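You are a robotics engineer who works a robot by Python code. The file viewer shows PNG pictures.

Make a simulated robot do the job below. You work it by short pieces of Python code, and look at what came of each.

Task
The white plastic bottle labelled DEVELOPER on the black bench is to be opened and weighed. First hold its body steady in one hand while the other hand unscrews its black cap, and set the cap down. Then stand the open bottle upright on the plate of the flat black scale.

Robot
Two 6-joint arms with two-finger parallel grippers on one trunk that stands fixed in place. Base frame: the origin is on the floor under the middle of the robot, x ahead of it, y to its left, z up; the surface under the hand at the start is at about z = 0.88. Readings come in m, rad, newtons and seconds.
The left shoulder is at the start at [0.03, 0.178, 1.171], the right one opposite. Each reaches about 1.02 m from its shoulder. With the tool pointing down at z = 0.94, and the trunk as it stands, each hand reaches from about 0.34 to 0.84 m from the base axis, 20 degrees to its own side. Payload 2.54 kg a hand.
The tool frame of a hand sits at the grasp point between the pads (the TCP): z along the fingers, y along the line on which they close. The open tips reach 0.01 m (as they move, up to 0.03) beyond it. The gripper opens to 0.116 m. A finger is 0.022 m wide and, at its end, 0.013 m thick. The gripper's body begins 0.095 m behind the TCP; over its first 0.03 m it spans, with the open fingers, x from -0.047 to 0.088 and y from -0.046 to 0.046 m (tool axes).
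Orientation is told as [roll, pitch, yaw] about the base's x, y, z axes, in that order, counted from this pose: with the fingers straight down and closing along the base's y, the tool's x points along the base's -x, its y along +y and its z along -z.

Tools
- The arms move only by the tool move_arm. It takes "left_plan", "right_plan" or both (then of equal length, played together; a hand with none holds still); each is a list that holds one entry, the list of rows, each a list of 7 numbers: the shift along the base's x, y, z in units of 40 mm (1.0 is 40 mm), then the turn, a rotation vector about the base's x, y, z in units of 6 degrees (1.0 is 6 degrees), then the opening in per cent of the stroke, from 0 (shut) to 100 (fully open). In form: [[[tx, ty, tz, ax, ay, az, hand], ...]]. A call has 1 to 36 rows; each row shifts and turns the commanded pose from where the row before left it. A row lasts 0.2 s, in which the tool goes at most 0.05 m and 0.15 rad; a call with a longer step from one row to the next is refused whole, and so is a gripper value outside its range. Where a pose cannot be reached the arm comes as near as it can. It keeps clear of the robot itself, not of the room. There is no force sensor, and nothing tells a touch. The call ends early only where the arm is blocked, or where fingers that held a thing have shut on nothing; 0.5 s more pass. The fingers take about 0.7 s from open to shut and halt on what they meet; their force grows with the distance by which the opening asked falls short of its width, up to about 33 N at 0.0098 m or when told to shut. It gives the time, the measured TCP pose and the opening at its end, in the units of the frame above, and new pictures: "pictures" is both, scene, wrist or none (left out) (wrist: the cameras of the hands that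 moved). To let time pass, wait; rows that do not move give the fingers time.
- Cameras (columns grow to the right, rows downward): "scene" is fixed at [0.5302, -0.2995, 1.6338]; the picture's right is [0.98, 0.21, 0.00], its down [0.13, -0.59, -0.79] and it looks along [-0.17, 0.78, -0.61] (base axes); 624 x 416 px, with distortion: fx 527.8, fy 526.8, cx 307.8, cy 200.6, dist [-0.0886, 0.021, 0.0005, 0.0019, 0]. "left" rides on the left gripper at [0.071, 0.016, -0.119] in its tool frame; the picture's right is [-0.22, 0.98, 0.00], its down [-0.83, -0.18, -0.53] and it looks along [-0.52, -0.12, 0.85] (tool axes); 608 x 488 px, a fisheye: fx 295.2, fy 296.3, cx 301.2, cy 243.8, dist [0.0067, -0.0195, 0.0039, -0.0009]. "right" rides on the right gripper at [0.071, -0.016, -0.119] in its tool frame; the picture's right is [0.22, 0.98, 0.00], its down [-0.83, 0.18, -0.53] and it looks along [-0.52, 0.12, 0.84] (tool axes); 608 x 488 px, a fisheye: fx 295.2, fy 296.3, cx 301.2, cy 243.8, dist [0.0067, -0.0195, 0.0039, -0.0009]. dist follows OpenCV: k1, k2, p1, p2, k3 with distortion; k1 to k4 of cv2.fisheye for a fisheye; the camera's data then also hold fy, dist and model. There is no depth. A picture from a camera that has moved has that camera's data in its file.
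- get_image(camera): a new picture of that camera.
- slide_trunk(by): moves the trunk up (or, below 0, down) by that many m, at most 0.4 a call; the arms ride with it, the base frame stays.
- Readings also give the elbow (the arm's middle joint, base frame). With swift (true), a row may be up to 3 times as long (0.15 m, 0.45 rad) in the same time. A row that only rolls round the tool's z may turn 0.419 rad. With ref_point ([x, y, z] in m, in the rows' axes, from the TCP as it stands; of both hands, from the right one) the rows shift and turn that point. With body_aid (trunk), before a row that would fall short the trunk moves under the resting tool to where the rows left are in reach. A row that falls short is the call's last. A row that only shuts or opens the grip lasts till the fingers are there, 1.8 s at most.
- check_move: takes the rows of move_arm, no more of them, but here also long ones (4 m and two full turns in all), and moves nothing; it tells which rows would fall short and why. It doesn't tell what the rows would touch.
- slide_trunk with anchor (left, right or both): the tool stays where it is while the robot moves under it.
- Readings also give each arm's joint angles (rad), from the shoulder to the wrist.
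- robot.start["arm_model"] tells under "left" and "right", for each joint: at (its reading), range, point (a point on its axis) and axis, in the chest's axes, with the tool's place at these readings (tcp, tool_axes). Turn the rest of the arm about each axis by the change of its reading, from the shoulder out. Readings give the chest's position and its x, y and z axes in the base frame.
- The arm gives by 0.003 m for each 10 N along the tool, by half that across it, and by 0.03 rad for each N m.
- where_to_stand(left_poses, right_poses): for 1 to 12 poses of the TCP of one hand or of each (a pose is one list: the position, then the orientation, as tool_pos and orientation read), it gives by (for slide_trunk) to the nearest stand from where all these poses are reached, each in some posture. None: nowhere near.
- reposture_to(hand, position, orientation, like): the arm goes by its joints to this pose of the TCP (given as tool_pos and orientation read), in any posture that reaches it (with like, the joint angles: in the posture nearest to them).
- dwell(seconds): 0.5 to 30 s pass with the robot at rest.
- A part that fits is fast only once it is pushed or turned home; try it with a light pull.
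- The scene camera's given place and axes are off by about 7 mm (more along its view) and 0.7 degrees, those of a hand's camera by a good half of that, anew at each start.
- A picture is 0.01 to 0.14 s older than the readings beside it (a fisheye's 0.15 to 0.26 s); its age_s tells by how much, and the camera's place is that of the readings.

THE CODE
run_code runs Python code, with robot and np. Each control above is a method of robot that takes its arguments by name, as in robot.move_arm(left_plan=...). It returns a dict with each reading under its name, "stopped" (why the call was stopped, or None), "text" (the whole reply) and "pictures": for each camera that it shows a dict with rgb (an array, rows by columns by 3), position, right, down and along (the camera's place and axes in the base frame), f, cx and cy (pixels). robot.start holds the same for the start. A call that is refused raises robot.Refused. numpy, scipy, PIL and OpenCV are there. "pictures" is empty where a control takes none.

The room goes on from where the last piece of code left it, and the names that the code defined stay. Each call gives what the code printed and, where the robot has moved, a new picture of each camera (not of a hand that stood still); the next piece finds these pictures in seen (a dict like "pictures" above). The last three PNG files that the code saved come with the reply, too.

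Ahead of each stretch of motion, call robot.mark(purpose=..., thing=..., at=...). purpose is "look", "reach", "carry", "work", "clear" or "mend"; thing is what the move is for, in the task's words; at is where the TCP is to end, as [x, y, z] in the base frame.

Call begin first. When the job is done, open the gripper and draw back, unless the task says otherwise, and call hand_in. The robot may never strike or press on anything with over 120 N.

Request:
begin()

```text
The code runs in /workdir/runs/start0.
time: 0.0
left_tool_pos: [0.3593, 0.4949, 1.2614]
left_orientation: [0.0, 0.002, 0.001]
left_grip_width: 0.1162
left_joint angles: [0.766, 0.079, 0.0, 1.613, 0.0, 1.569, -0.766]
left_elbow: [0.0525, 0.1964, 1.524]
right_tool_pos: [0.5792, 0.0353, 1.3142]
right_orientation: [-0.004, 0.002, -0.001]
right_grip_width: 0.1161
right_joint angles: [-0.37, 0.496, 0.0, 1.326, 0.0, 1.569, 0.37]
right_elbow: [0.1882, -0.1159, 1.4838]
trunk travel left (down, up): [-0.219, 0.321]
chest position: [0.0031, 0.0021, 1.1694]
chest axes: [[1.0, 0.0004, -0.0025], [-0.0004, 1.0, -0.0014], [0.0025, 0.0014, 1.0]]
at 0 s; pictures: scene, right, left
```

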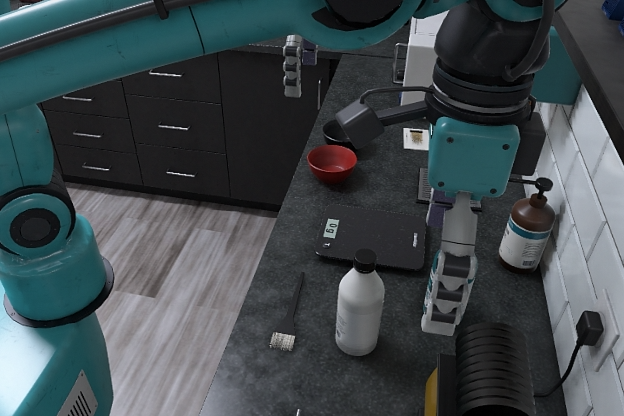

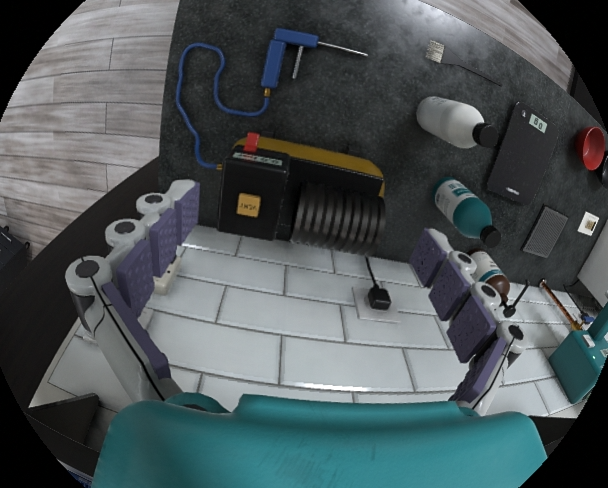

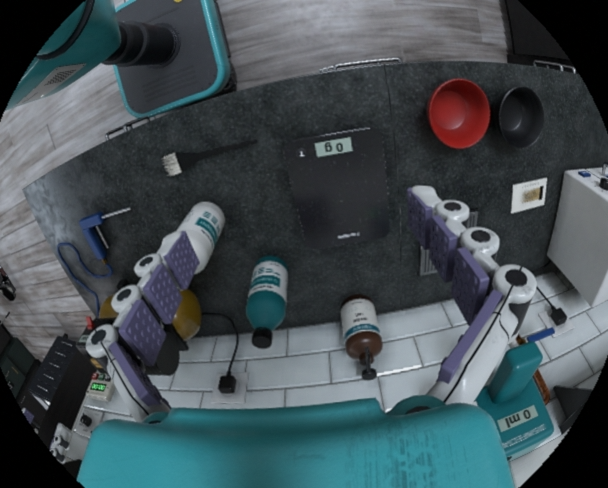

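```python
import cv2, json
from PIL import Image
S=robot.start
print(S.keys())
print(S['text'])
for k,v in S['pictures'].items():
    print(k,{a:(b if a!='rgb' else b.shape) for a,b in v.items()})
print(S['arm_model'])
def save(name,rgb,box=None,s=3):
    if box: rgb=rgb[box[1]:box[3],box[0]:box[2]]
    Image.fromarray(cv2.resize(rgb,None,fx=s,fy=s,interpolation=cv2.INTER_CUBIC)).save(name)
P0=S['pictures']
save('s.png',P0['scene']['rgb'],(260,130,580,400),4)
save('r.png',P0['right']['rgb'],(380,20,608,300),4)
save('l.png',P0['left']['rgb'],(130,100,430,380),4)
```

```text
dict_keys(['stopped', 'text', 'time', 'left_tool_pos', 'left_orientation', 'left_grip_width', 'left_joint angles', 'left_elbow', 'right_tool_pos', 'right_orientation', 'right_grip_width', 'right_joint angles', 'right_elbow', 'trunk travel left (down, up)', 'chest position', 'chest axes', 'pictures', 'arm_model'])
time: 0.0
left_tool_pos: [0.3593, 0.4949, 1.2614]
left_orientation: [0.0, 0.002, 0.001]
left_grip_width: 0.1162
left_joint angles: [0.766, 0.079, 0.0, 1.613, 0.0, 1.569, -0.766]
left_elbow: [0.0525, 0.1964, 1.524]
right_tool_pos: [0.5792, 0.0353, 1.3142]
right_orientation: [-0.004, 0.002, -0.001]
right_grip_width: 0.1161
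right_joint angles: [-0.37, 0.496, 0.0, 1.326, 0.0, 1.569, 0.37]
right_elbow: [0.1882, -0.1159, 1.4838]
trunk travel left (down, up): [-0.219, 0.321]
chest position: [0.0031, 0.0021, 1.1694]
chest axes: [[1.0, 0.0004, -0.0025], [-0.0004, 1.0, -0.0014], [0.0025, 0.0014, 1.0]]
scene {'position': array([ 0.5302, -0.2995,  1.6338]), 'right': array([0.9767, 0.2145, 0.    ]), 'down': array([ 0.1305, -0.5943, -0.7936]), 'along': array([-0.1702,  0.7751, -0.6085]), 'f': 527.8, 'cx': 307.8, 'cy': 200.6, 'fy': 526.8, 'dist': array([-0.0886,  0.021 ,  0.0005,  0.0019,  0.    ]), 'model': 'radial', 'age_s': 0.042, 'rgb': (416, 624, 3)}
right {'position': array([0.51  , 0.0197, 1.4321]), 'right': array([-0.2161,  0.9763, -0.0014]), 'down': array([0.8262, 0.1837, 0.5326]), 'along': array([ 0.5203,  0.1139, -0.8463]), 'f': 295.2, 'cx': 301.2, 'cy': 243.8, 'fy': 296.3, 'dist': array([ 0.0067, -0.0195,  0.0039, -0.0009]), 'model': 'fisheye', 'age_s': 0.201, 'rgb': (488, 608, 3)}
left {'position': array([0.2899, 0.5099, 1.381 ]), 'right': array([ 2.118e-01,  9.773e-01, -6.000e-04]), 'down': array([ 0.827, -0.179,  0.533]), 'along': array([ 0.5208, -0.1134, -0.8462]), 'f': 295.2, 'cx': 301.2, 'cy': 243.8, 'fy': 296.3, 'dist': array([ 0.0067, -0.0195,  0.0039, -0.0009]), 'model': 'fisheye', 'age_s': 0.176, 'rgb': (488, 608, 3)}
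{'left': {'at': [0.76655, 0.07819, 0.0, 1.61338, 0.00052, 1.56923, -0.76603], 'range': [[-2.25147, 2.25147], [-0.90757, 1.46608], [0.0, 0.0], [0.48869, 2.9147], [-2.86234, 2.86234], [-2.00713, 2.00713], [-3.00197, 3.00197]], 'point': [[0.0275, 0.1768, -0.1621], [0.0271, 0.1765, 0.0016], [0.0328, 0.1821, 0.1074], [0.0461, 0.1952, 0.3542], [0.281, 0.4214, 0.3412], [0.3531, 0.4908, 0.3415], [0.3533, 0.4909, 0.2765]], 'axis': [[-0.0025, -0.0014, 1.0], [0.0, 0.0, 0.0], [0.0, 0.0, 0.0], [0.0, 0.0, 0.0], [-0.7203, -0.6936, -0.0027], [-0.6936, 0.7203, -0.0013], [-0.004, -0.002, 1.0]], 'slides': [False, False, False, False, False, False, False], 'tcp': [0.3541, 0.4913, 0.0965], 'tool_axes': [[-1.0, -0.0005, -0.004], [-0.0005, 1.0, 0.002], [0.004, 0.002, -1.0]]}, 'right': {'at': [-0.37036, 0.49637, 0.0, 1.32593, -0.00017, 1.56923, 0.37001], 'range': [[-2.25147, 2.25147], [-0.90757, 1.46608], [0.0, 0.0], [0.48869, 2.9147], [-2.86234, 2.86234], [-2.00713, 2.00713], [-3.00197, 3.00197]], 'point': [[0.0275, -0.1795, -0.1626], [0.0271, -0.1797, 0.0011], [0.074, -0.1616, 0.0946], [0.1833, -0.1192, 0.3125], [0.4783, -0.0047, 0.3925], [0.5715, 0.0315, 0.3928], [0.5718, 0.0316, 0.3278]], 'axis': [[0.0025, 0.0014, -1.0], [0.0, 0.0, 0.0], [0.0, 0.0, 0.0], [0.0, 0.0, 0.0], [0.9322, 0.362, 0.0028], [-0.362, 0.9322, 0.0001], [0.004, 0.0017, -1.0]], 'slides': [False, False, False, False, False, False, False], 'tcp': [0.5725, 0.0319, 0.1478], 'tool_axes': [[-1.0, -0.0004, -0.004], [-0.0004, 1.0, 0.0017], [0.004, 0.0017, -1.0]]}}
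at 0 s; pictures: s.png, r.png, l.png
```

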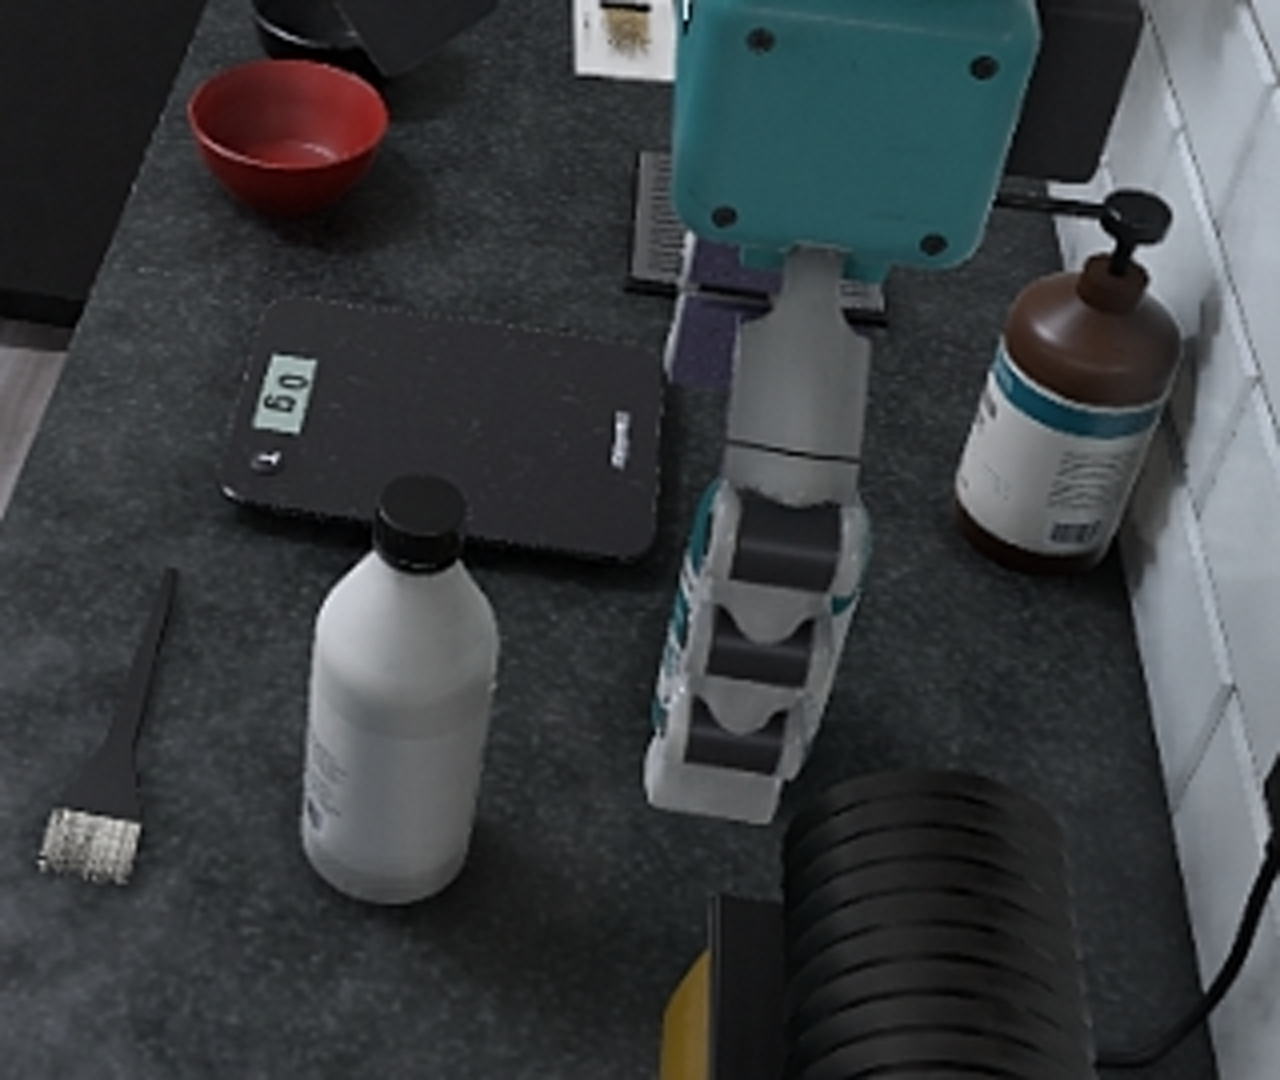

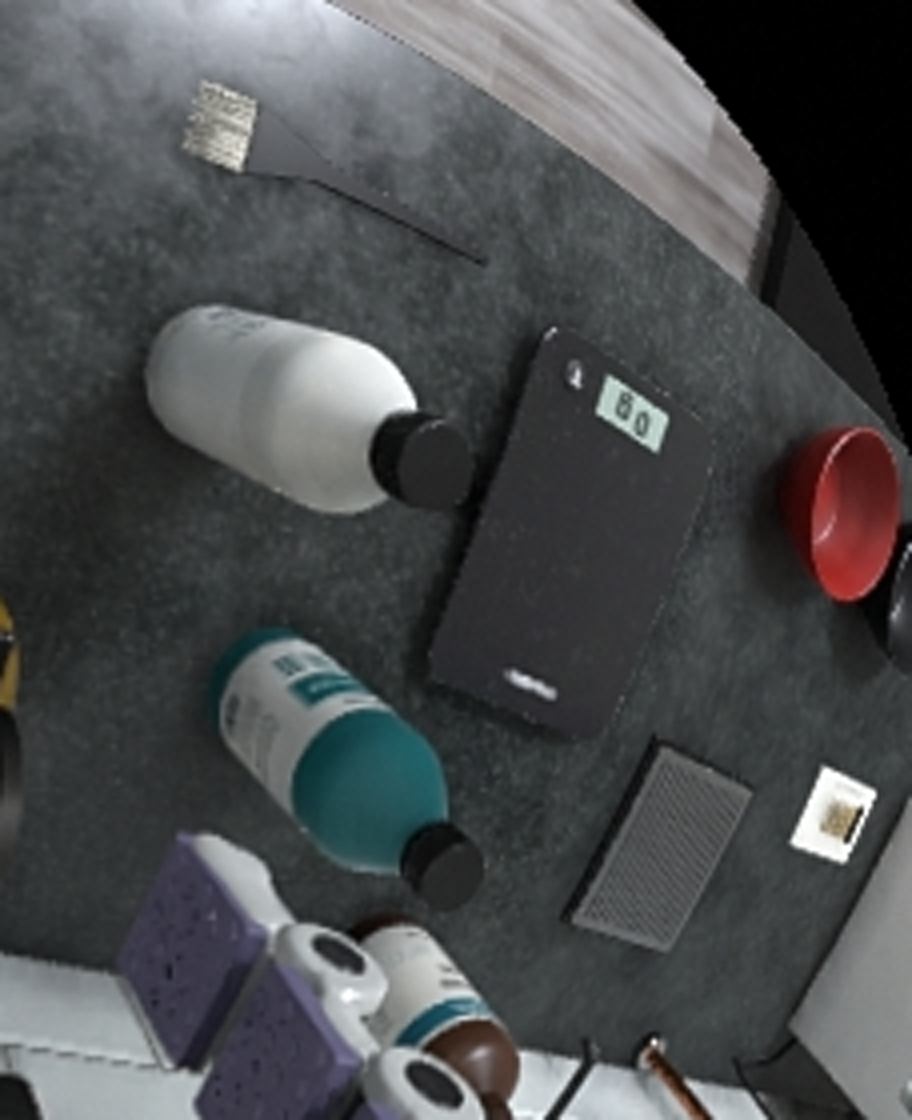

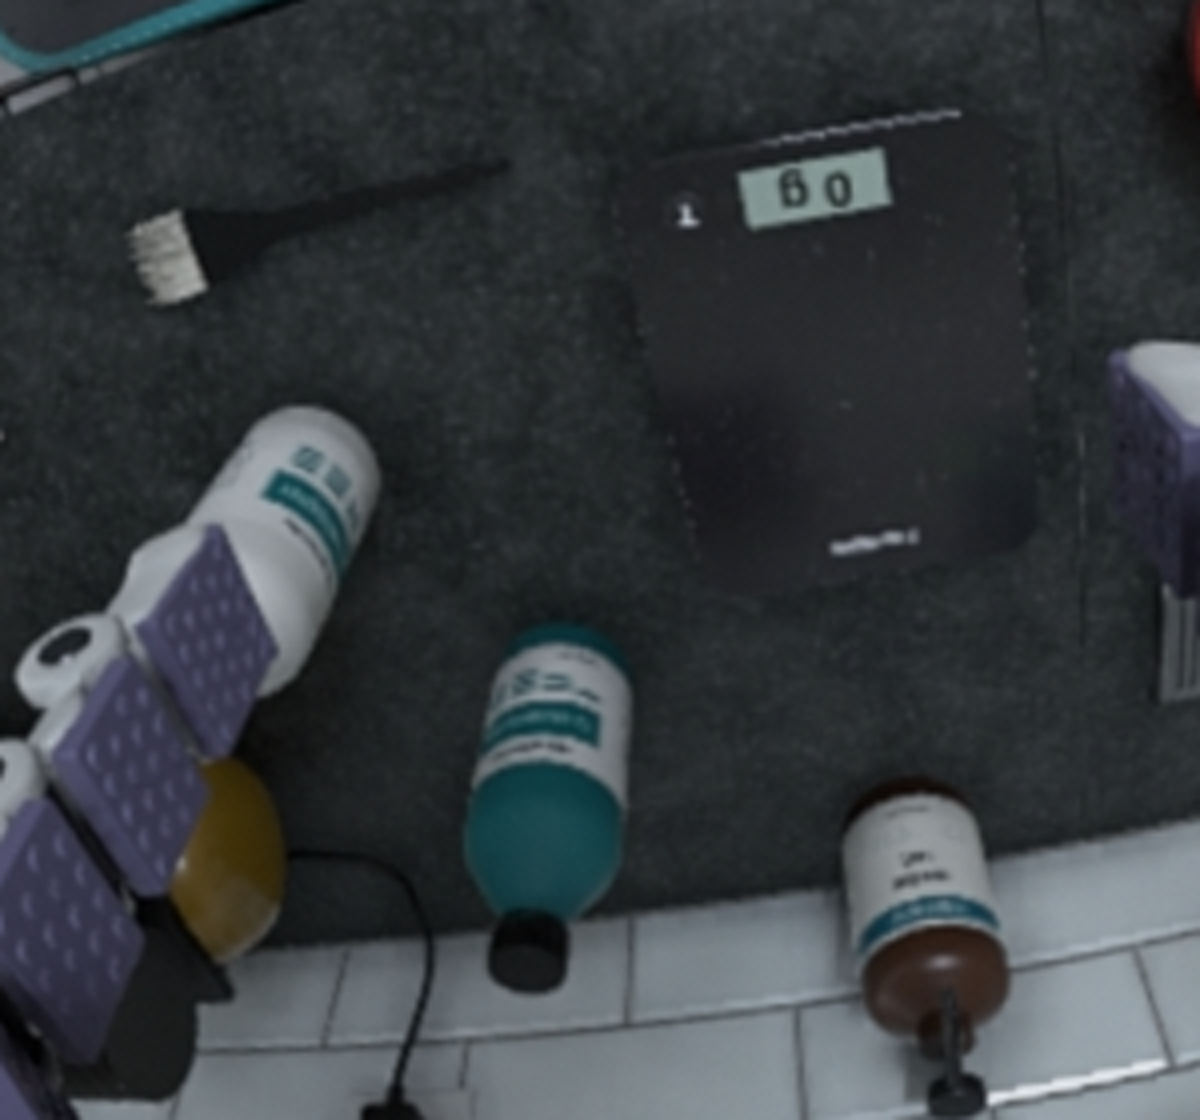

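```python
from scipy.spatial.transform import Rotation as Rot
def Kof(c): return np.array([[c['f'],0,c['cx']],[0,c['fy'],c['cy']],[0,0,1.]])
def Rof(c): return np.array([c['right'],c['down'],c['along']]).T
def ray(c,u,v):
    p=np.array([[[u,v]]],float)
    if c['model']=='fisheye': n=cv2.fisheye.undistortPoints(p,Kof(c),np.array(c['dist'],float))
    else: n=cv2.undistortPoints(p,Kof(c),np.array(c['dist'],float))
    d=Rof(c)@np.array([n[0,0,0],n[0,0,1],1]); return np.array(c['position']),d/np.linalg.norm(d)
def proj(c,P):
    P=np.atleast_2d(np.array(P,float)); q=((P-c['position'])@Rof(c)).reshape(-1,1,3)
    if c['model']=='fisheye': u,_=cv2.fisheye.projectPoints(q,np.zeros(3),np.zeros(3),Kof(c),np.array(c['dist'],float))
    else: u,_=cv2.projectPoints(q,np.zeros(3),np.zeros(3),Kof(c),np.array(c['dist'],float))
    return u.reshape(-1,2)
def onz(c,u,v,z):
    o,d=ray(c,u,v); return o+d*(z-o[2])/d[2]
def tri(*rs):
    A=np.zeros((3,3));b=np.zeros(3)
    for o,d in rs:
        M=np.eye(3)-np.outer(d,d);A+=M;b+=M@o
    p=np.linalg.solve(A,b)
    return p.round(4),[round(float(np.linalg.norm(np.cross(p-o,d))),4) for o,d in rs]
def z2(u,v,box,s): return (box[0]+(u+.5)/s-.5,box[1]+(v+.5)/s-.5)
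sc=lambda u,v: ray(P0['scene'],*z2(u,v,(260,130),4))
rr=lambda u,v: ray(P0['right'],*z2(u,v,(380,20),4))
ll=lambda u,v: ray(P0['left'],*z2(u,v,(130,100),4))
print('cap top',tri(sc(422,506),rr(438,465)))
print('T',tri(sc(266,460),rr(575,374),ll(686,213)))
print('disp',tri(sc(285,394),rr(632,414),ll(815,189)))
print('logo',tri(sc(621,440),rr(530,685),ll(875,543)))
print('brush tip',tri(sc(172,571),rr(486,262),ll(510,165)))
print('brush bristle',tri(sc(92,846),rr(221,126),ll(168,256)))
print('teal cap',tri(rr(450,873),ll(528,965)))
print('pump',tri(sc(1137,212),ll(957,1100)))
for nm,pts in dict(corners=[(218,495),(270,297),(668,350),(655,560)]).items():
    for p in pts:
        o,d=sc(*p); print(p,(o+d*(0.9-o[2])/d[2]).round(3))
```

```text
cap top (array([0.4987, 0.2454, 1.1225]), [0.0058, 0.0058])
T (array([0.4079, 0.4816, 0.9081]), [0.0127, 0.0112, 0.0031])
disp (array([0.4085, 0.535 , 0.9074]), [0.0133, 0.0118, 0.0032])
logo (array([0.5811, 0.5352, 0.9084]), [0.0107, 0.0113, 0.0018])
brush tip (array([0.3751, 0.4132, 0.8895]), [0.013, 0.0109, 0.0031])
brush bristle (array([0.3748, 0.247 , 0.8859]), [0.0105, 0.0102, 0.0009])
teal cap (array([0.6474, 0.3675, 1.077 ]), [0.0022, 0.0022])
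pump (array([0.7796, 0.5338, 1.088 ]), [0.0037, 0.0037])
(218, 495) [0.375 0.466 0.9  ]
(270, 297) [0.37  0.633 0.9  ]
(668, 350) [0.593 0.633 0.9  ]
(655, 560) [0.594 0.466 0.9  ]
at 0 s; pictures: none, as the robot has not moved
```

```python
save('s.png',P0['scene']['rgb'],None,2.5)
save('r.png',P0['right']['rgb'],None,2.5)
save('l.png',P0['left']['rgb'],None,2.5)
print('T',tri(rr(575,374),ll(686,213)))
print('disp',tri(rr(632,414),ll(815,189)))
print('logo',tri(rr(530,685),ll(875,543)))
print('brush tip',tri(rr(486,262),ll(510,165)))
print('brush bristle',tri(rr(221,126),ll(168,256)))
```

```text
T (array([0.4148, 0.4832, 0.896 ]), [0.0013, 0.0013])
disp (array([0.4158, 0.5381, 0.8937]), [0.0012, 0.0012])
logo (array([0.591 , 0.5383, 0.8952]), [0.0014, 0.0014])
brush tip (array([0.3814, 0.4135, 0.8789]), [0.0019, 0.0019])
brush bristle (array([0.3797, 0.2451, 0.8778]), [0.0036, 0.0036])
at 0 s; pictures: s.png, r.png, l.png
```

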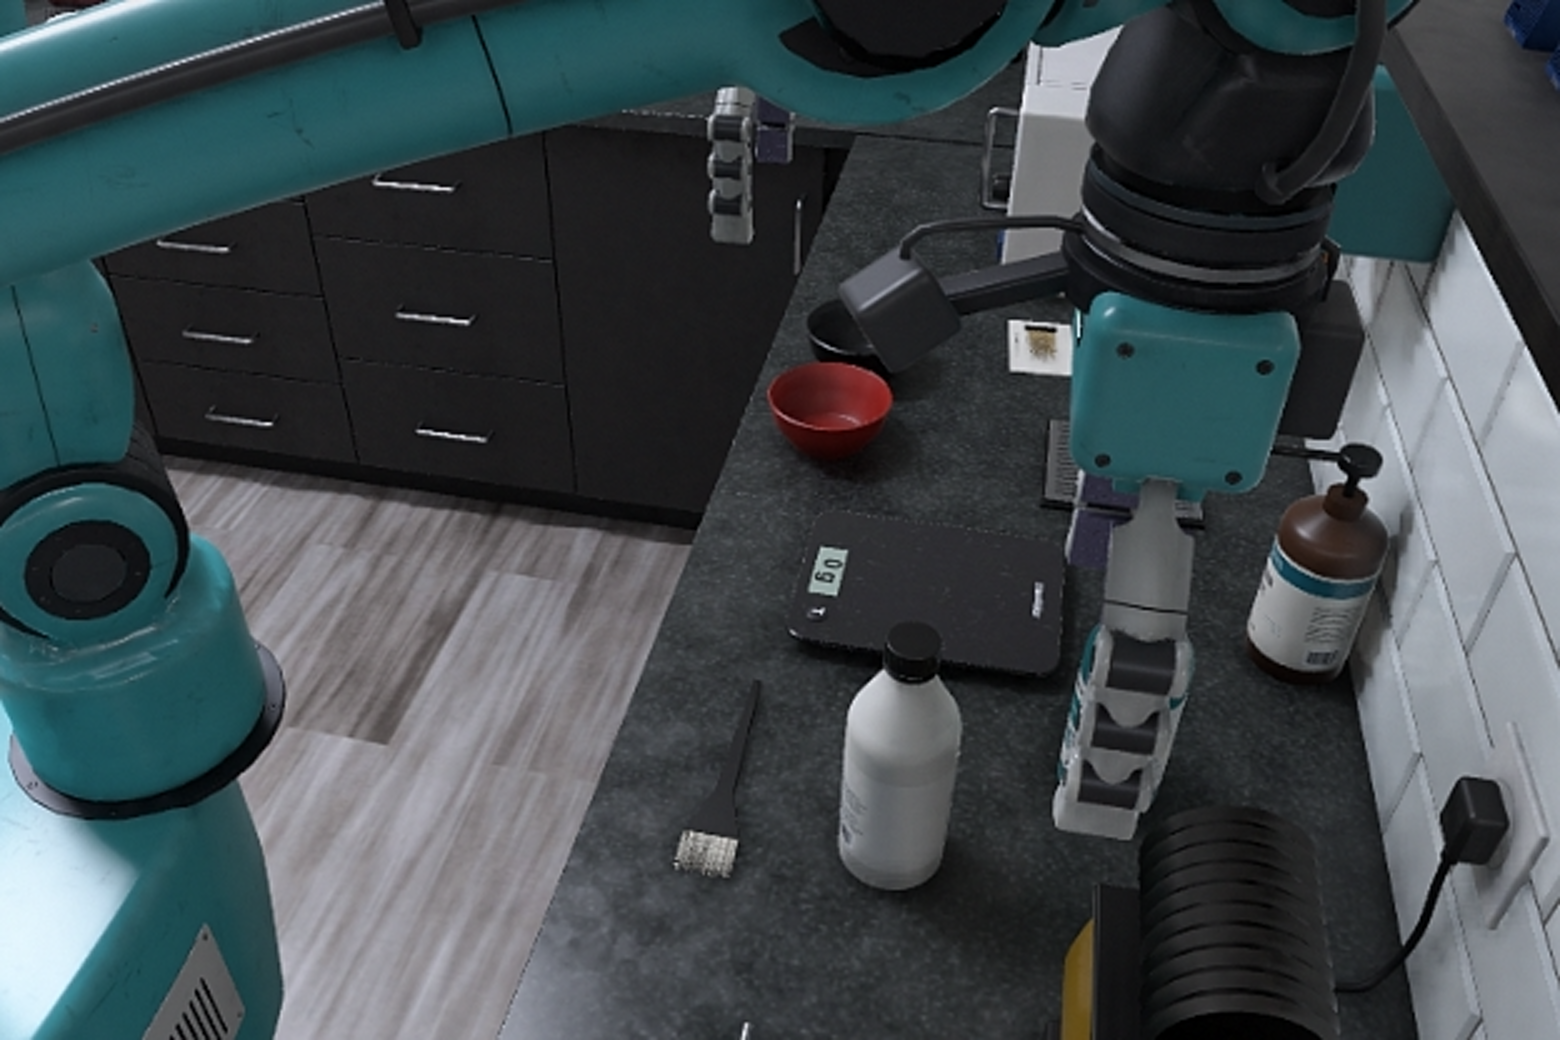

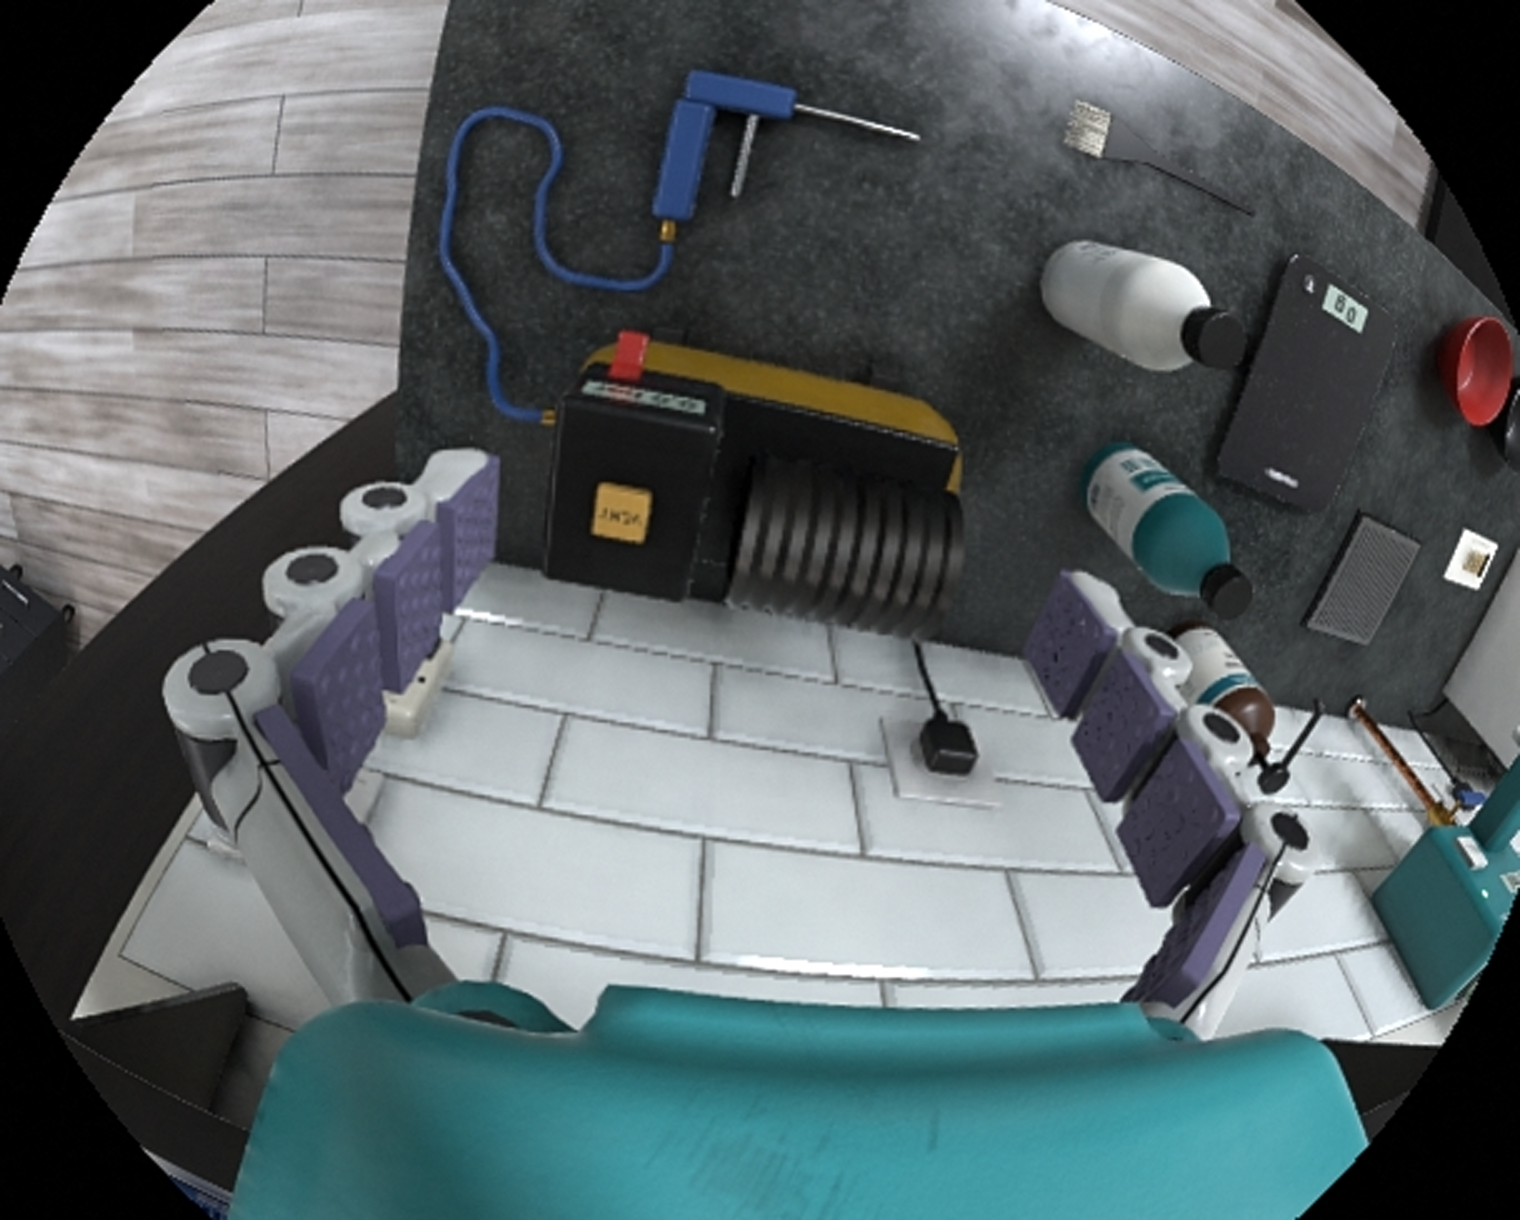

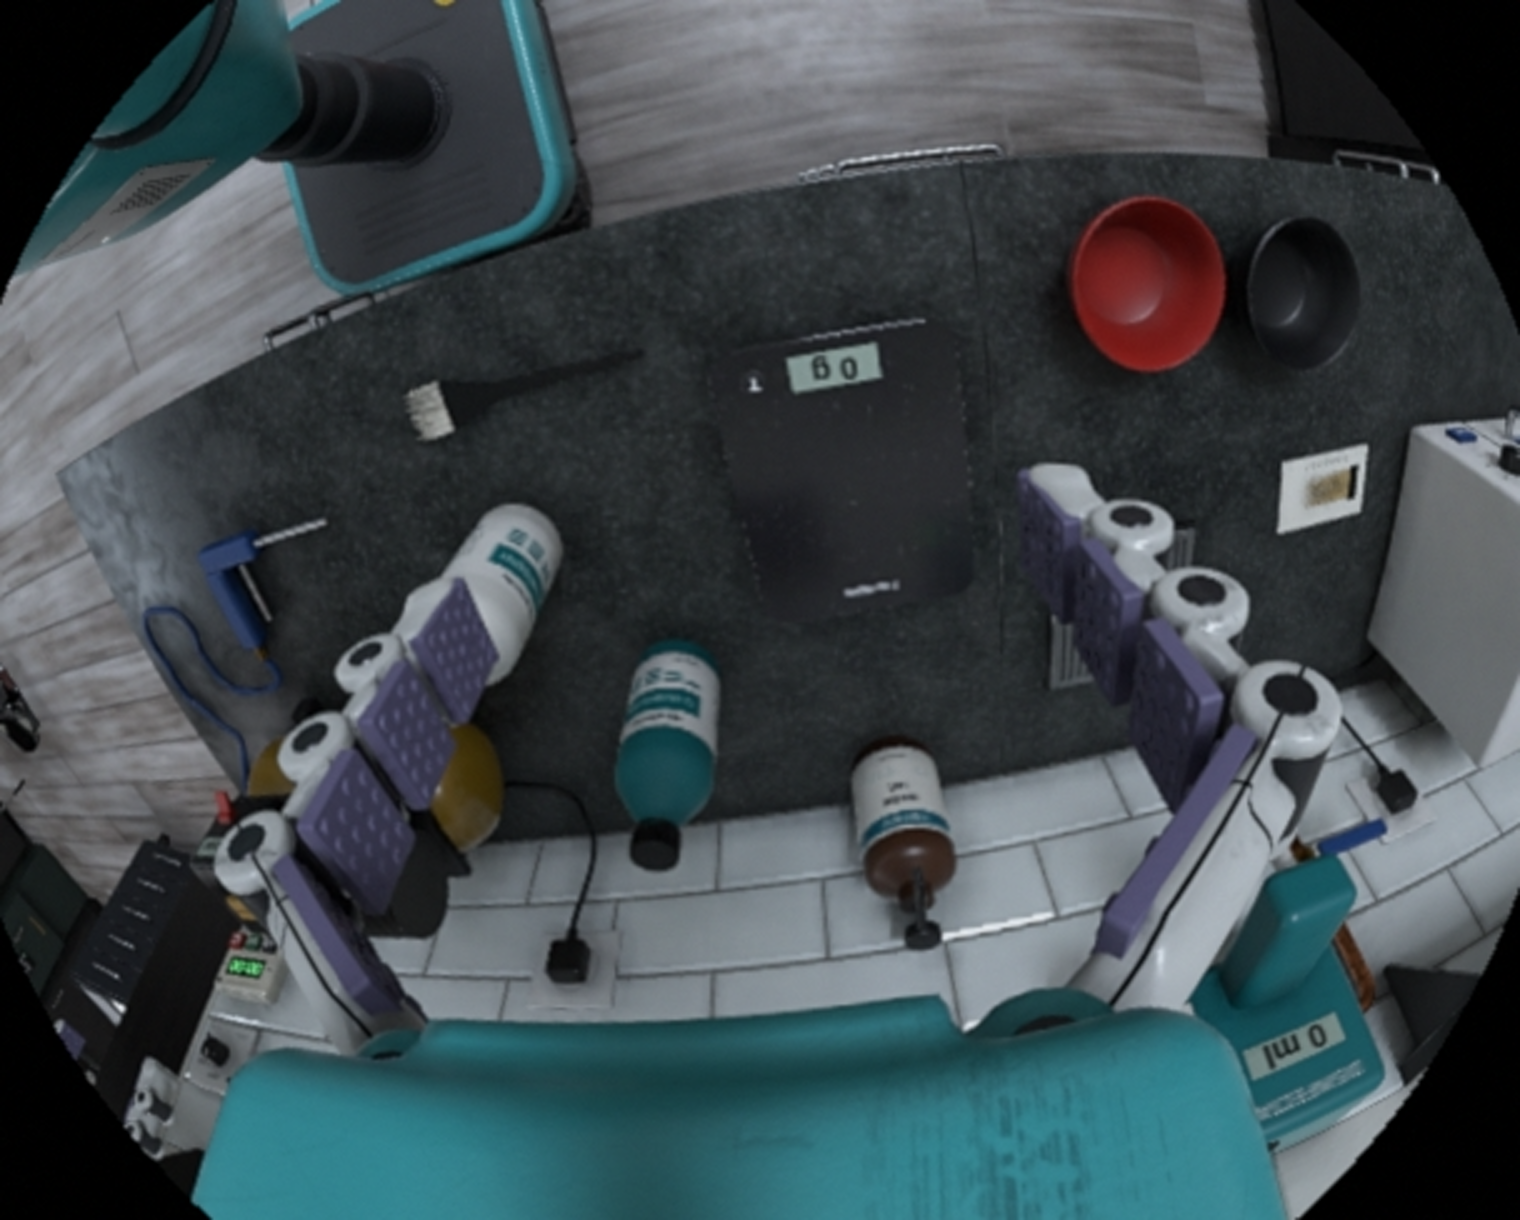

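```python
from scipy.optimize import least_squares
a=lambda u,v:z2(u,v,(260,130),4); b=lambda u,v:z2(u,v,(380,20),4); c_=lambda u,v:z2(u,v,(130,100),4); f=lambda u,v:z2(u,v,(0,0),2.5)
obs={
'cap':dict(scene=a(422,506),right=b(438,465)),
'T':dict(scene=a(266,460),right=b(575,374),left=c_(686,213)),
'disp':dict(scene=a(285,394),right=b(632,414),left=c_(815,189)),
'logo':dict(scene=a(621,440),right=b(530,685),left=c_(875,543)),
'btip':dict(scene=a(172,571),right=b(486,262),left=c_(510,165)),
'bris':dict(scene=a(92,846),right=b(221,126),left=c_(168,256)),
'teal':dict(right=b(450,873),left=c_(528,965)),
'pump':dict(scene=a(1137,212),left=c_(957,1100),right=f(1274,778)),
'gun':dict(scene=f(747,1025),right=f(918,137),left=f(325,523)),
'card':dict(scene=f(1008,372),right=f(1464,529),left=f(1283,459)),
'plug':dict(scene=f(1474,820),right=f(948,745),left=f(567,960)),
'bowl':dict(scene=f(830,396),right=b(857,514),left=f(1148,284)),
}
def adj(c,d):
    c=dict(c); R=Rof(c); R2=R@Rot.from_rotvec(d[3:]).as_matrix()
    c['position']=np.array(c['position'])+R@d[:3]; c['right'],c['down'],c['along']=R2.T; return c
names=list(obs); cams=['scene','right','left']
X0=np.array([tri(*[ray(P0[k],*uv) for k,uv in obs[n].items()])[0] for n in names])
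def res(x):
    D={k:x[6*i:6*i+6] for i,k in enumerate(cams)}; X=x[18:].reshape(-1,3); r=[]
    C={k:adj(P0[k],D[k]) for k in cams}
    for n,p in zip(names,X):
        for k,uv in obs[n].items(): r+=list((proj(C[k],p)[0]-uv)/0.6)
    for k in cams:
        s=1 if k=='scene' else .55
        r+=list(D[k][:3]/(np.array([.005,.005,.008])*s))+list(D[k][3:]/(0.009*s))
    r.append((X[names.index('card')][2]-0.881)/0.004)
    return np.array(r)
o=least_squares(res,np.r_[np.zeros(18),X0.ravel()],loss='soft_l1')
D={k:o.x[6*i:6*i+6] for i,k in enumerate(cams)}
np.set_printoptions(precision=4,suppress=True)
print(D); print(res(o.x).round(1))
for n,p in zip(names,o.x[18:].reshape(-1,3)): print(n,p)
C0={k:adj(P0[k],D[k]) for k in cams}
for s in (1,-1):
  print(proj(C0['scene'],np.array(S['right_tool_pos'])+[0,s*.064,-.01])*2.5,proj(C0['scene'],np.array(S['left_tool_pos'])+[0,s*.064,-.01])*2.5)
```

```text
{'scene': array([-0.0016,  0.0053,  0.0159, -0.0064,  0.0173, -0.0012]), 'right': array([-0.0003,  0.0005, -0.0018,  0.0056,  0.0021,  0.0024]), 'left': array([ 0.0004,  0.0007, -0.0017, -0.004 ,  0.0002, -0.0089])}
[-0.3 -0.  -0.1  0.3  0.2  0.1  0.2  0.2 -0.2 -0.3  0.3  0.   0.2  0.
 -0.1 -0.2  0.5  0.   0.4 -0.1 -0.2 -0.3  0.3  0.   0.1 -0.1 -0.1 -0.2
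 -0.8  0.3  0.4 -0.2  0.6  1.2  0.   0.1 -0.1 -0.1 -0.3  0.1  0.1  0.
 -0.2  0.3  0.4 -0.2 -0.2  0.1 -0.3 -0.6  0.6 -0.4  0.  -0.8 -0.1  0.
 -0.2  0.  -0.4 -0.4  0.5  1.1 -0.7  0.1 -0.2  0.1  0.2  0.3 -0.3  1.1
  2.  -0.7  1.9 -0.1 -0.1  0.2 -0.4  1.1  0.4  0.5  0.2  0.3 -0.4 -0.8
  0.  -1.8 -0.2]
cap [0.5013 0.2829 1.076 ]
T [0.4135 0.4817 0.9031]
disp [0.4141 0.5361 0.901 ]
logo [0.588  0.5375 0.9009]
btip [0.3805 0.4121 0.8865]
bris [0.3803 0.2452 0.8868]
teal [0.6467 0.3686 1.0799]
pump [0.7942 0.536  1.0787]
gun [0.4364 0.1197 0.8995]
card [0.5431 0.9189 0.8803]
plug [0.8206 0.2298 1.0528]
bowl [0.377  0.7506 0.9326]
[[1110.3963  562.373 ]] [[774.5981 156.1385]]
[[1108.4838  834.7239]] [[733.2595 237.0033]]
at 0 s; pictures: none, as the robot has not moved
```

```python
def overlay(name,c,circles,box,s,pts=(),gam=0.7):
    im=cv2.resize(c['rgb'][box[1]:box[3],box[0]:box[2]],None,fx=s,fy=s,interpolation=cv2.INTER_CUBIC)
    im=(255*(im/255.)**gam).astype(np.uint8)
    t=np.linspace(0,2*np.pi,60)
    cvt=lambda u:((u-np.array(box[:2])+.5)*s-.5)
    for (x,y,z,r) in circles:
        u=cvt(proj(c,np.c_[x+r*np.cos(t),y+r*np.sin(t),z+0*t]))
        cv2.polylines(im,[np.round(u).astype(np.int32)],True,(255,0,0),1)
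    for p in pts:
        u=cvt(proj(c,p))[0]; cv2.circle(im,tuple(int(round(k)) for k in u),3,(0,255,0),-1)
    Image.fromarray(im).save(name)
B=np.array([0.5013,0.2829])
def bottle(B,r=0.038,z0=0.882): return [(*B,z0+.003,r),(*B,z0+.06,r),(*B,z0+.125,r),(*B,z0+.172,.018),(*B,z0+.194,.018)]
overlay('s.png',C0['scene'],bottle(B),(310,235,410,365),8)
overlay('r.png',C0['right'],bottle(B),(400,80,520,165),9)
overlay('l.png',C0['left'],bottle(B),(140,190,240,310),8)
```

```text
at 0 s; pictures: s.png, r.png, l.png
```

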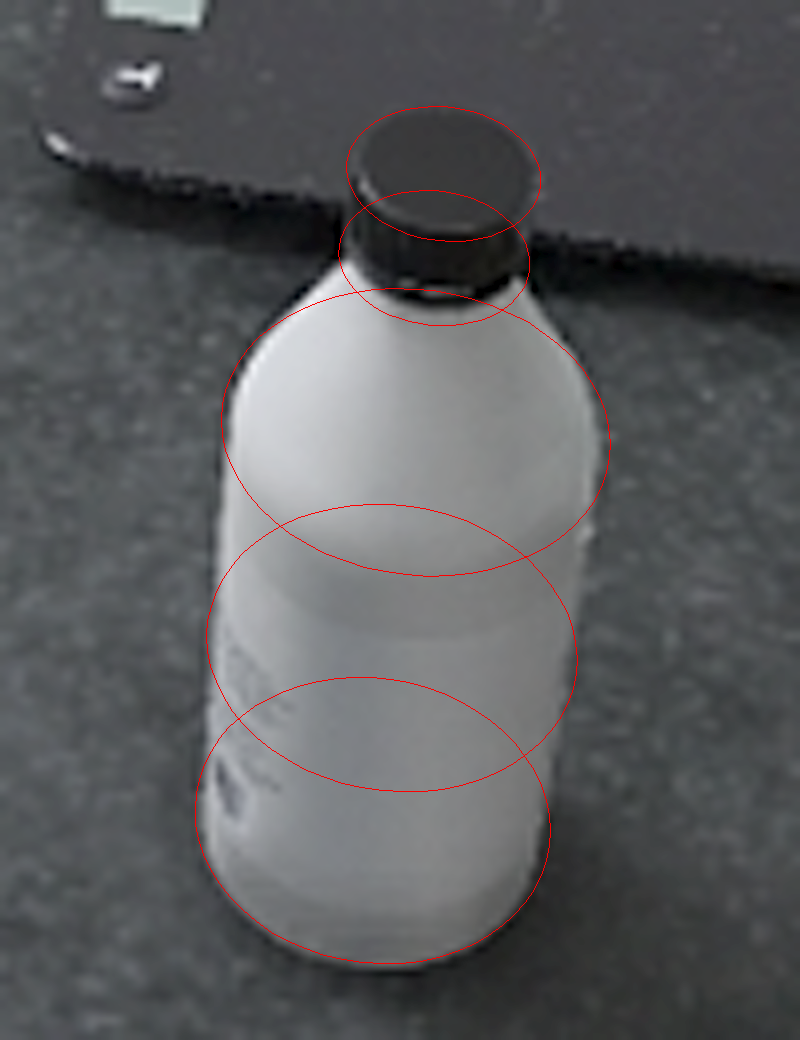

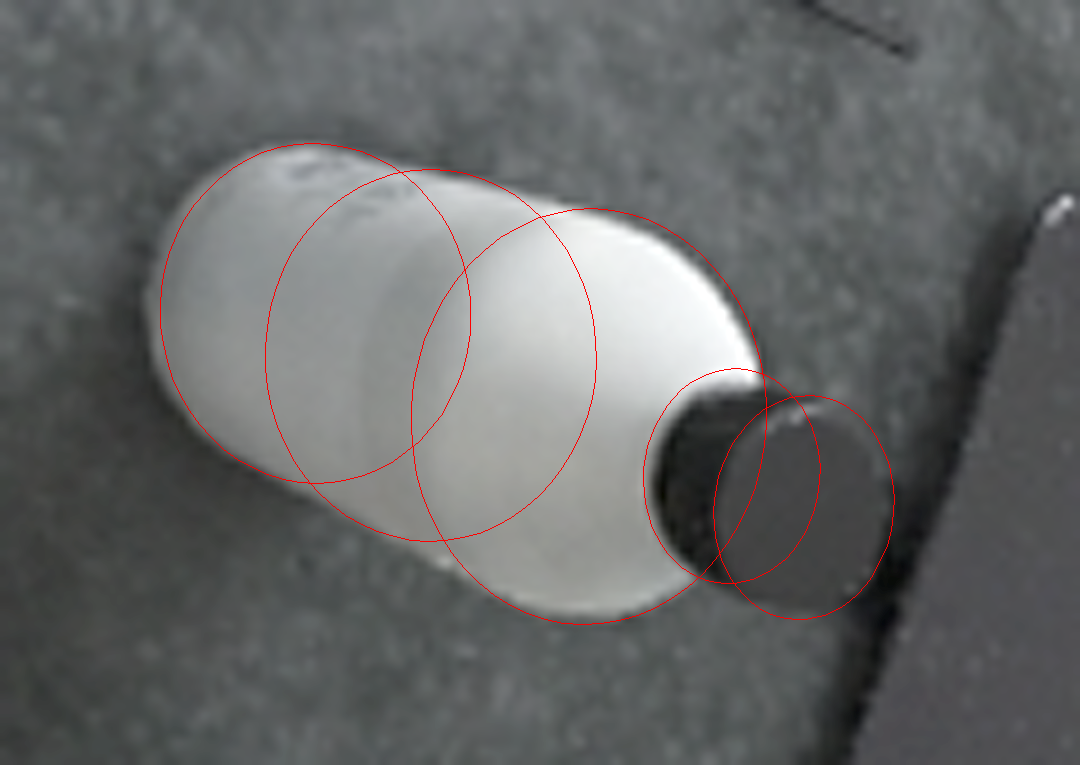

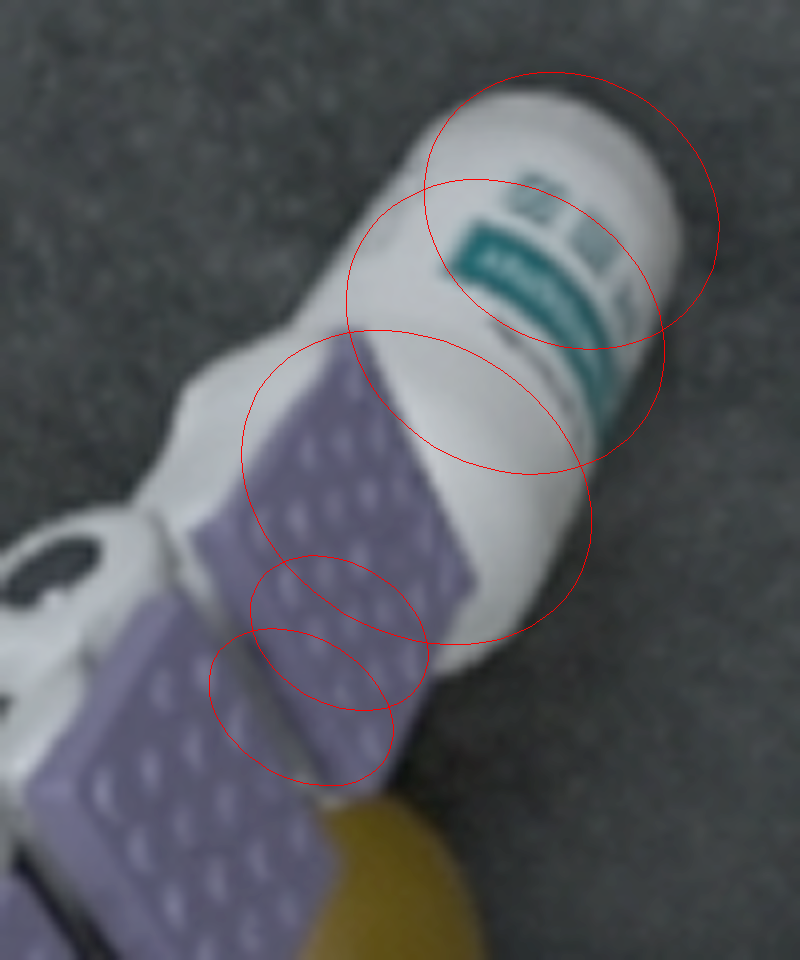

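```python
edges=[('scene',z2(*p,(310,235),8)) for p in [(222,500),(211,690),(205,790),(594,500),(571,680),(545,830)]]+\
[('right',z2(*p,(400,80),9)) for p in [(400,165),(500,190),(300,490),(400,540)]]+\
[('left',z2(*p,(140,190),8)) for p in [(330,275),(400,170),(640,355),(560,530),(670,290)]]
def axd(c,uv,B):
    o,d=ray(c,*uv); h=d[:2]/np.linalg.norm(d[:2]); w=B-o[:2]; return abs(h[0]*w[1]-h[1]*w[0])
def res2(x):
    r=list(res(x[:-1])); D={k:x[6*i:6*i+6] for i,k in enumerate(cams)}; C={k:adj(P0[k],D[k]) for k in cams}
    for k,uv in edges: r.append((axd(C[k],uv,x[18:20])-x[-1])/0.001)
    return np.array(r)
o2=least_squares(res2,np.r_[o.x,0.037],loss='soft_l1')
D={k:o2.x[6*i:6*i+6] for i,k in enumerate(cams)}; C0={k:adj(P0[k],D[k]) for k in cams}
print(D,o2.x[-1],res2(o2.x)[-15:])
for n,p in zip(names,o2.x[18:-1].reshape(-1,3)): print(n,p)
R0=np.diag([-1.,1,-1])
def Rt(o): return Rot.from_euler('xyz',o).as_matrix()@R0
def intool(c,st,h,uv,x=0.011):
    o,d=ray(c,*uv); R=Rt(st[h+'_orientation']); o=R.T@(o-st[h+'_tool_pos']); d=R.T@d
    return o+d*(x-o[0])/d[0]
for p in [(497,457),(440,505),(378,570),(290,670),(383,496),(312,568),(218,668),(1062,575),(1115,632),(1160,648),(1222,730),(1290,830),(480,1020),(1165,1035)]:
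    print(p,intool(P0['right'],S,'right',f(*p)))
print('scale corners',[onz(C0['scene'],*a(*p),0.901) for p in [(218,495),(270,297),(668,350),(655,560)]])
print('scale corners',[onz(C0['left'],*c_(*p),0.901) for p in [(612,170),(1000,105),(1040,545),(712,605)]])
print('bench edge',[onz(C0['left'],*f(*p),0.883) for p in [(590,222),(1100,155),(270,345)]])
for z in (0.93,1.0,1.1): print('compr',z,[onz(C0['right'],*f(*p),z) for p in [(650,343),(920,400),(950,448),(955,497),(760,462)]],[onz(C0['scene'],*f(*p),z) for p in [(1097,885),(1065,960),(1140,840)]])
```

```text
{'scene': array([-0.0008,  0.0041,  0.016 , -0.0069,  0.0163,  0.0003]), 'right': array([-0.0005,  0.0002, -0.0015,  0.0061,  0.0031,  0.0031]), 'left': array([ 0.0005,  0.0006, -0.0019, -0.0038,  0.0003, -0.0089])} 0.035940255377144535 [ 0.4025  0.0525 -0.1061 -0.1943  0.6121 -0.0297  0.0566 -0.2724  0.2286
 -0.1697 -0.5572  0.3615 -0.0481 -0.1855 -0.0944]
cap [0.5015 0.2758 1.0845]
T [0.4131 0.4819 0.9036]
disp [0.4137 0.5362 0.9016]
logo [0.5876 0.5376 0.9012]
btip [0.3801 0.4124 0.887 ]
bris [0.3799 0.2455 0.8873]
teal [0.6465 0.3687 1.0798]
pump [0.794  0.5361 1.0787]
gun [0.436  0.1201 0.9   ]
card [0.5428 0.919  0.8805]
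plug [0.8203 0.23   1.0529]
bowl [0.3767 0.7506 0.9332]
(497, 457) [ 0.011  -0.0552  0.0158]
(440, 505) [ 0.011  -0.058  -0.0083]
(378, 570) [ 0.011  -0.0592 -0.0314]
(290, 670) [ 0.011  -0.0606 -0.0563]
(383, 496) [ 0.011  -0.069  -0.0086]
(312, 568) [ 0.011  -0.0693 -0.0342]
(218, 668) [ 0.011  -0.0702 -0.0592]
(1062, 575) [0.011  0.0663 0.0149]
(1115, 632) [ 0.011   0.0708 -0.0061]
(1160, 648) [ 0.011   0.0815 -0.0086]
(1222, 730) [ 0.011   0.0832 -0.0338]
(1290, 830) [ 0.011   0.0847 -0.0586]
(480, 1020) [ 0.011  -0.0258 -0.0926]
(1165, 1035) [ 0.011  0.041 -0.091]
scale corners [array([0.3938, 0.4548, 0.901 ]), array([0.3915, 0.6158, 0.901 ]), array([0.6087, 0.6161, 0.901 ]), array([0.607 , 0.4543, 0.901 ])]
scale corners [array([0.3896, 0.4559, 0.901 ]), array([0.3908, 0.6184, 0.901 ]), array([0.6055, 0.6186, 0.901 ]), array([0.6073, 0.4545, 0.901 ])]
bench edge [array([0.2835, 0.3993, 0.883 ]), array([0.2902, 0.7478, 0.883 ]), array([0.2847, 0.1232, 0.883 ])]
compr 0.93 [array([ 0.6204, -0.0277,  0.93  ]), array([0.6185, 0.1653, 0.93  ]), array([0.6476, 0.1982, 0.93  ]), array([0.6839, 0.2148, 0.93  ]), array([0.6908, 0.0651, 0.93  ])] [array([0.634 , 0.2414, 0.93  ]), array([0.6161, 0.1828, 0.93  ]), array([0.661 , 0.2826, 0.93  ])]
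compr 1.0 [array([ 0.605 , -0.0212,  1.    ]), array([0.6033, 0.145 , 1.    ]), array([0.6284, 0.1733, 1.    ]), array([0.6597, 0.1876, 1.    ]), array([0.6656, 0.0587, 1.    ])] [array([0.6232, 0.1876, 1.    ]), array([0.6071, 0.135 , 1.    ]), array([0.6475, 0.2247, 1.    ])]
compr 1.1 [array([ 0.5829, -0.0119,  1.1   ]), array([0.5817, 0.116 , 1.1   ]), array([0.601 , 0.1378, 1.1   ]), array([0.625 , 0.1487, 1.1   ]), array([0.6296, 0.0496, 1.1   ])] [array([0.6077, 0.1107, 1.1   ]), array([0.5942, 0.0666, 1.1   ]), array([0.6281, 0.1418, 1.1   ])]
at 0 s; pictures: none, as the robot has not moved
```

```python
save('r.png',P0['right']['rgb'],(50,165,540,380),3.5)
save('l.png',P0['left']['rgb'],(70,170,550,385),3.5)
```

```text
at 0 s; pictures: r.png, l.png
```

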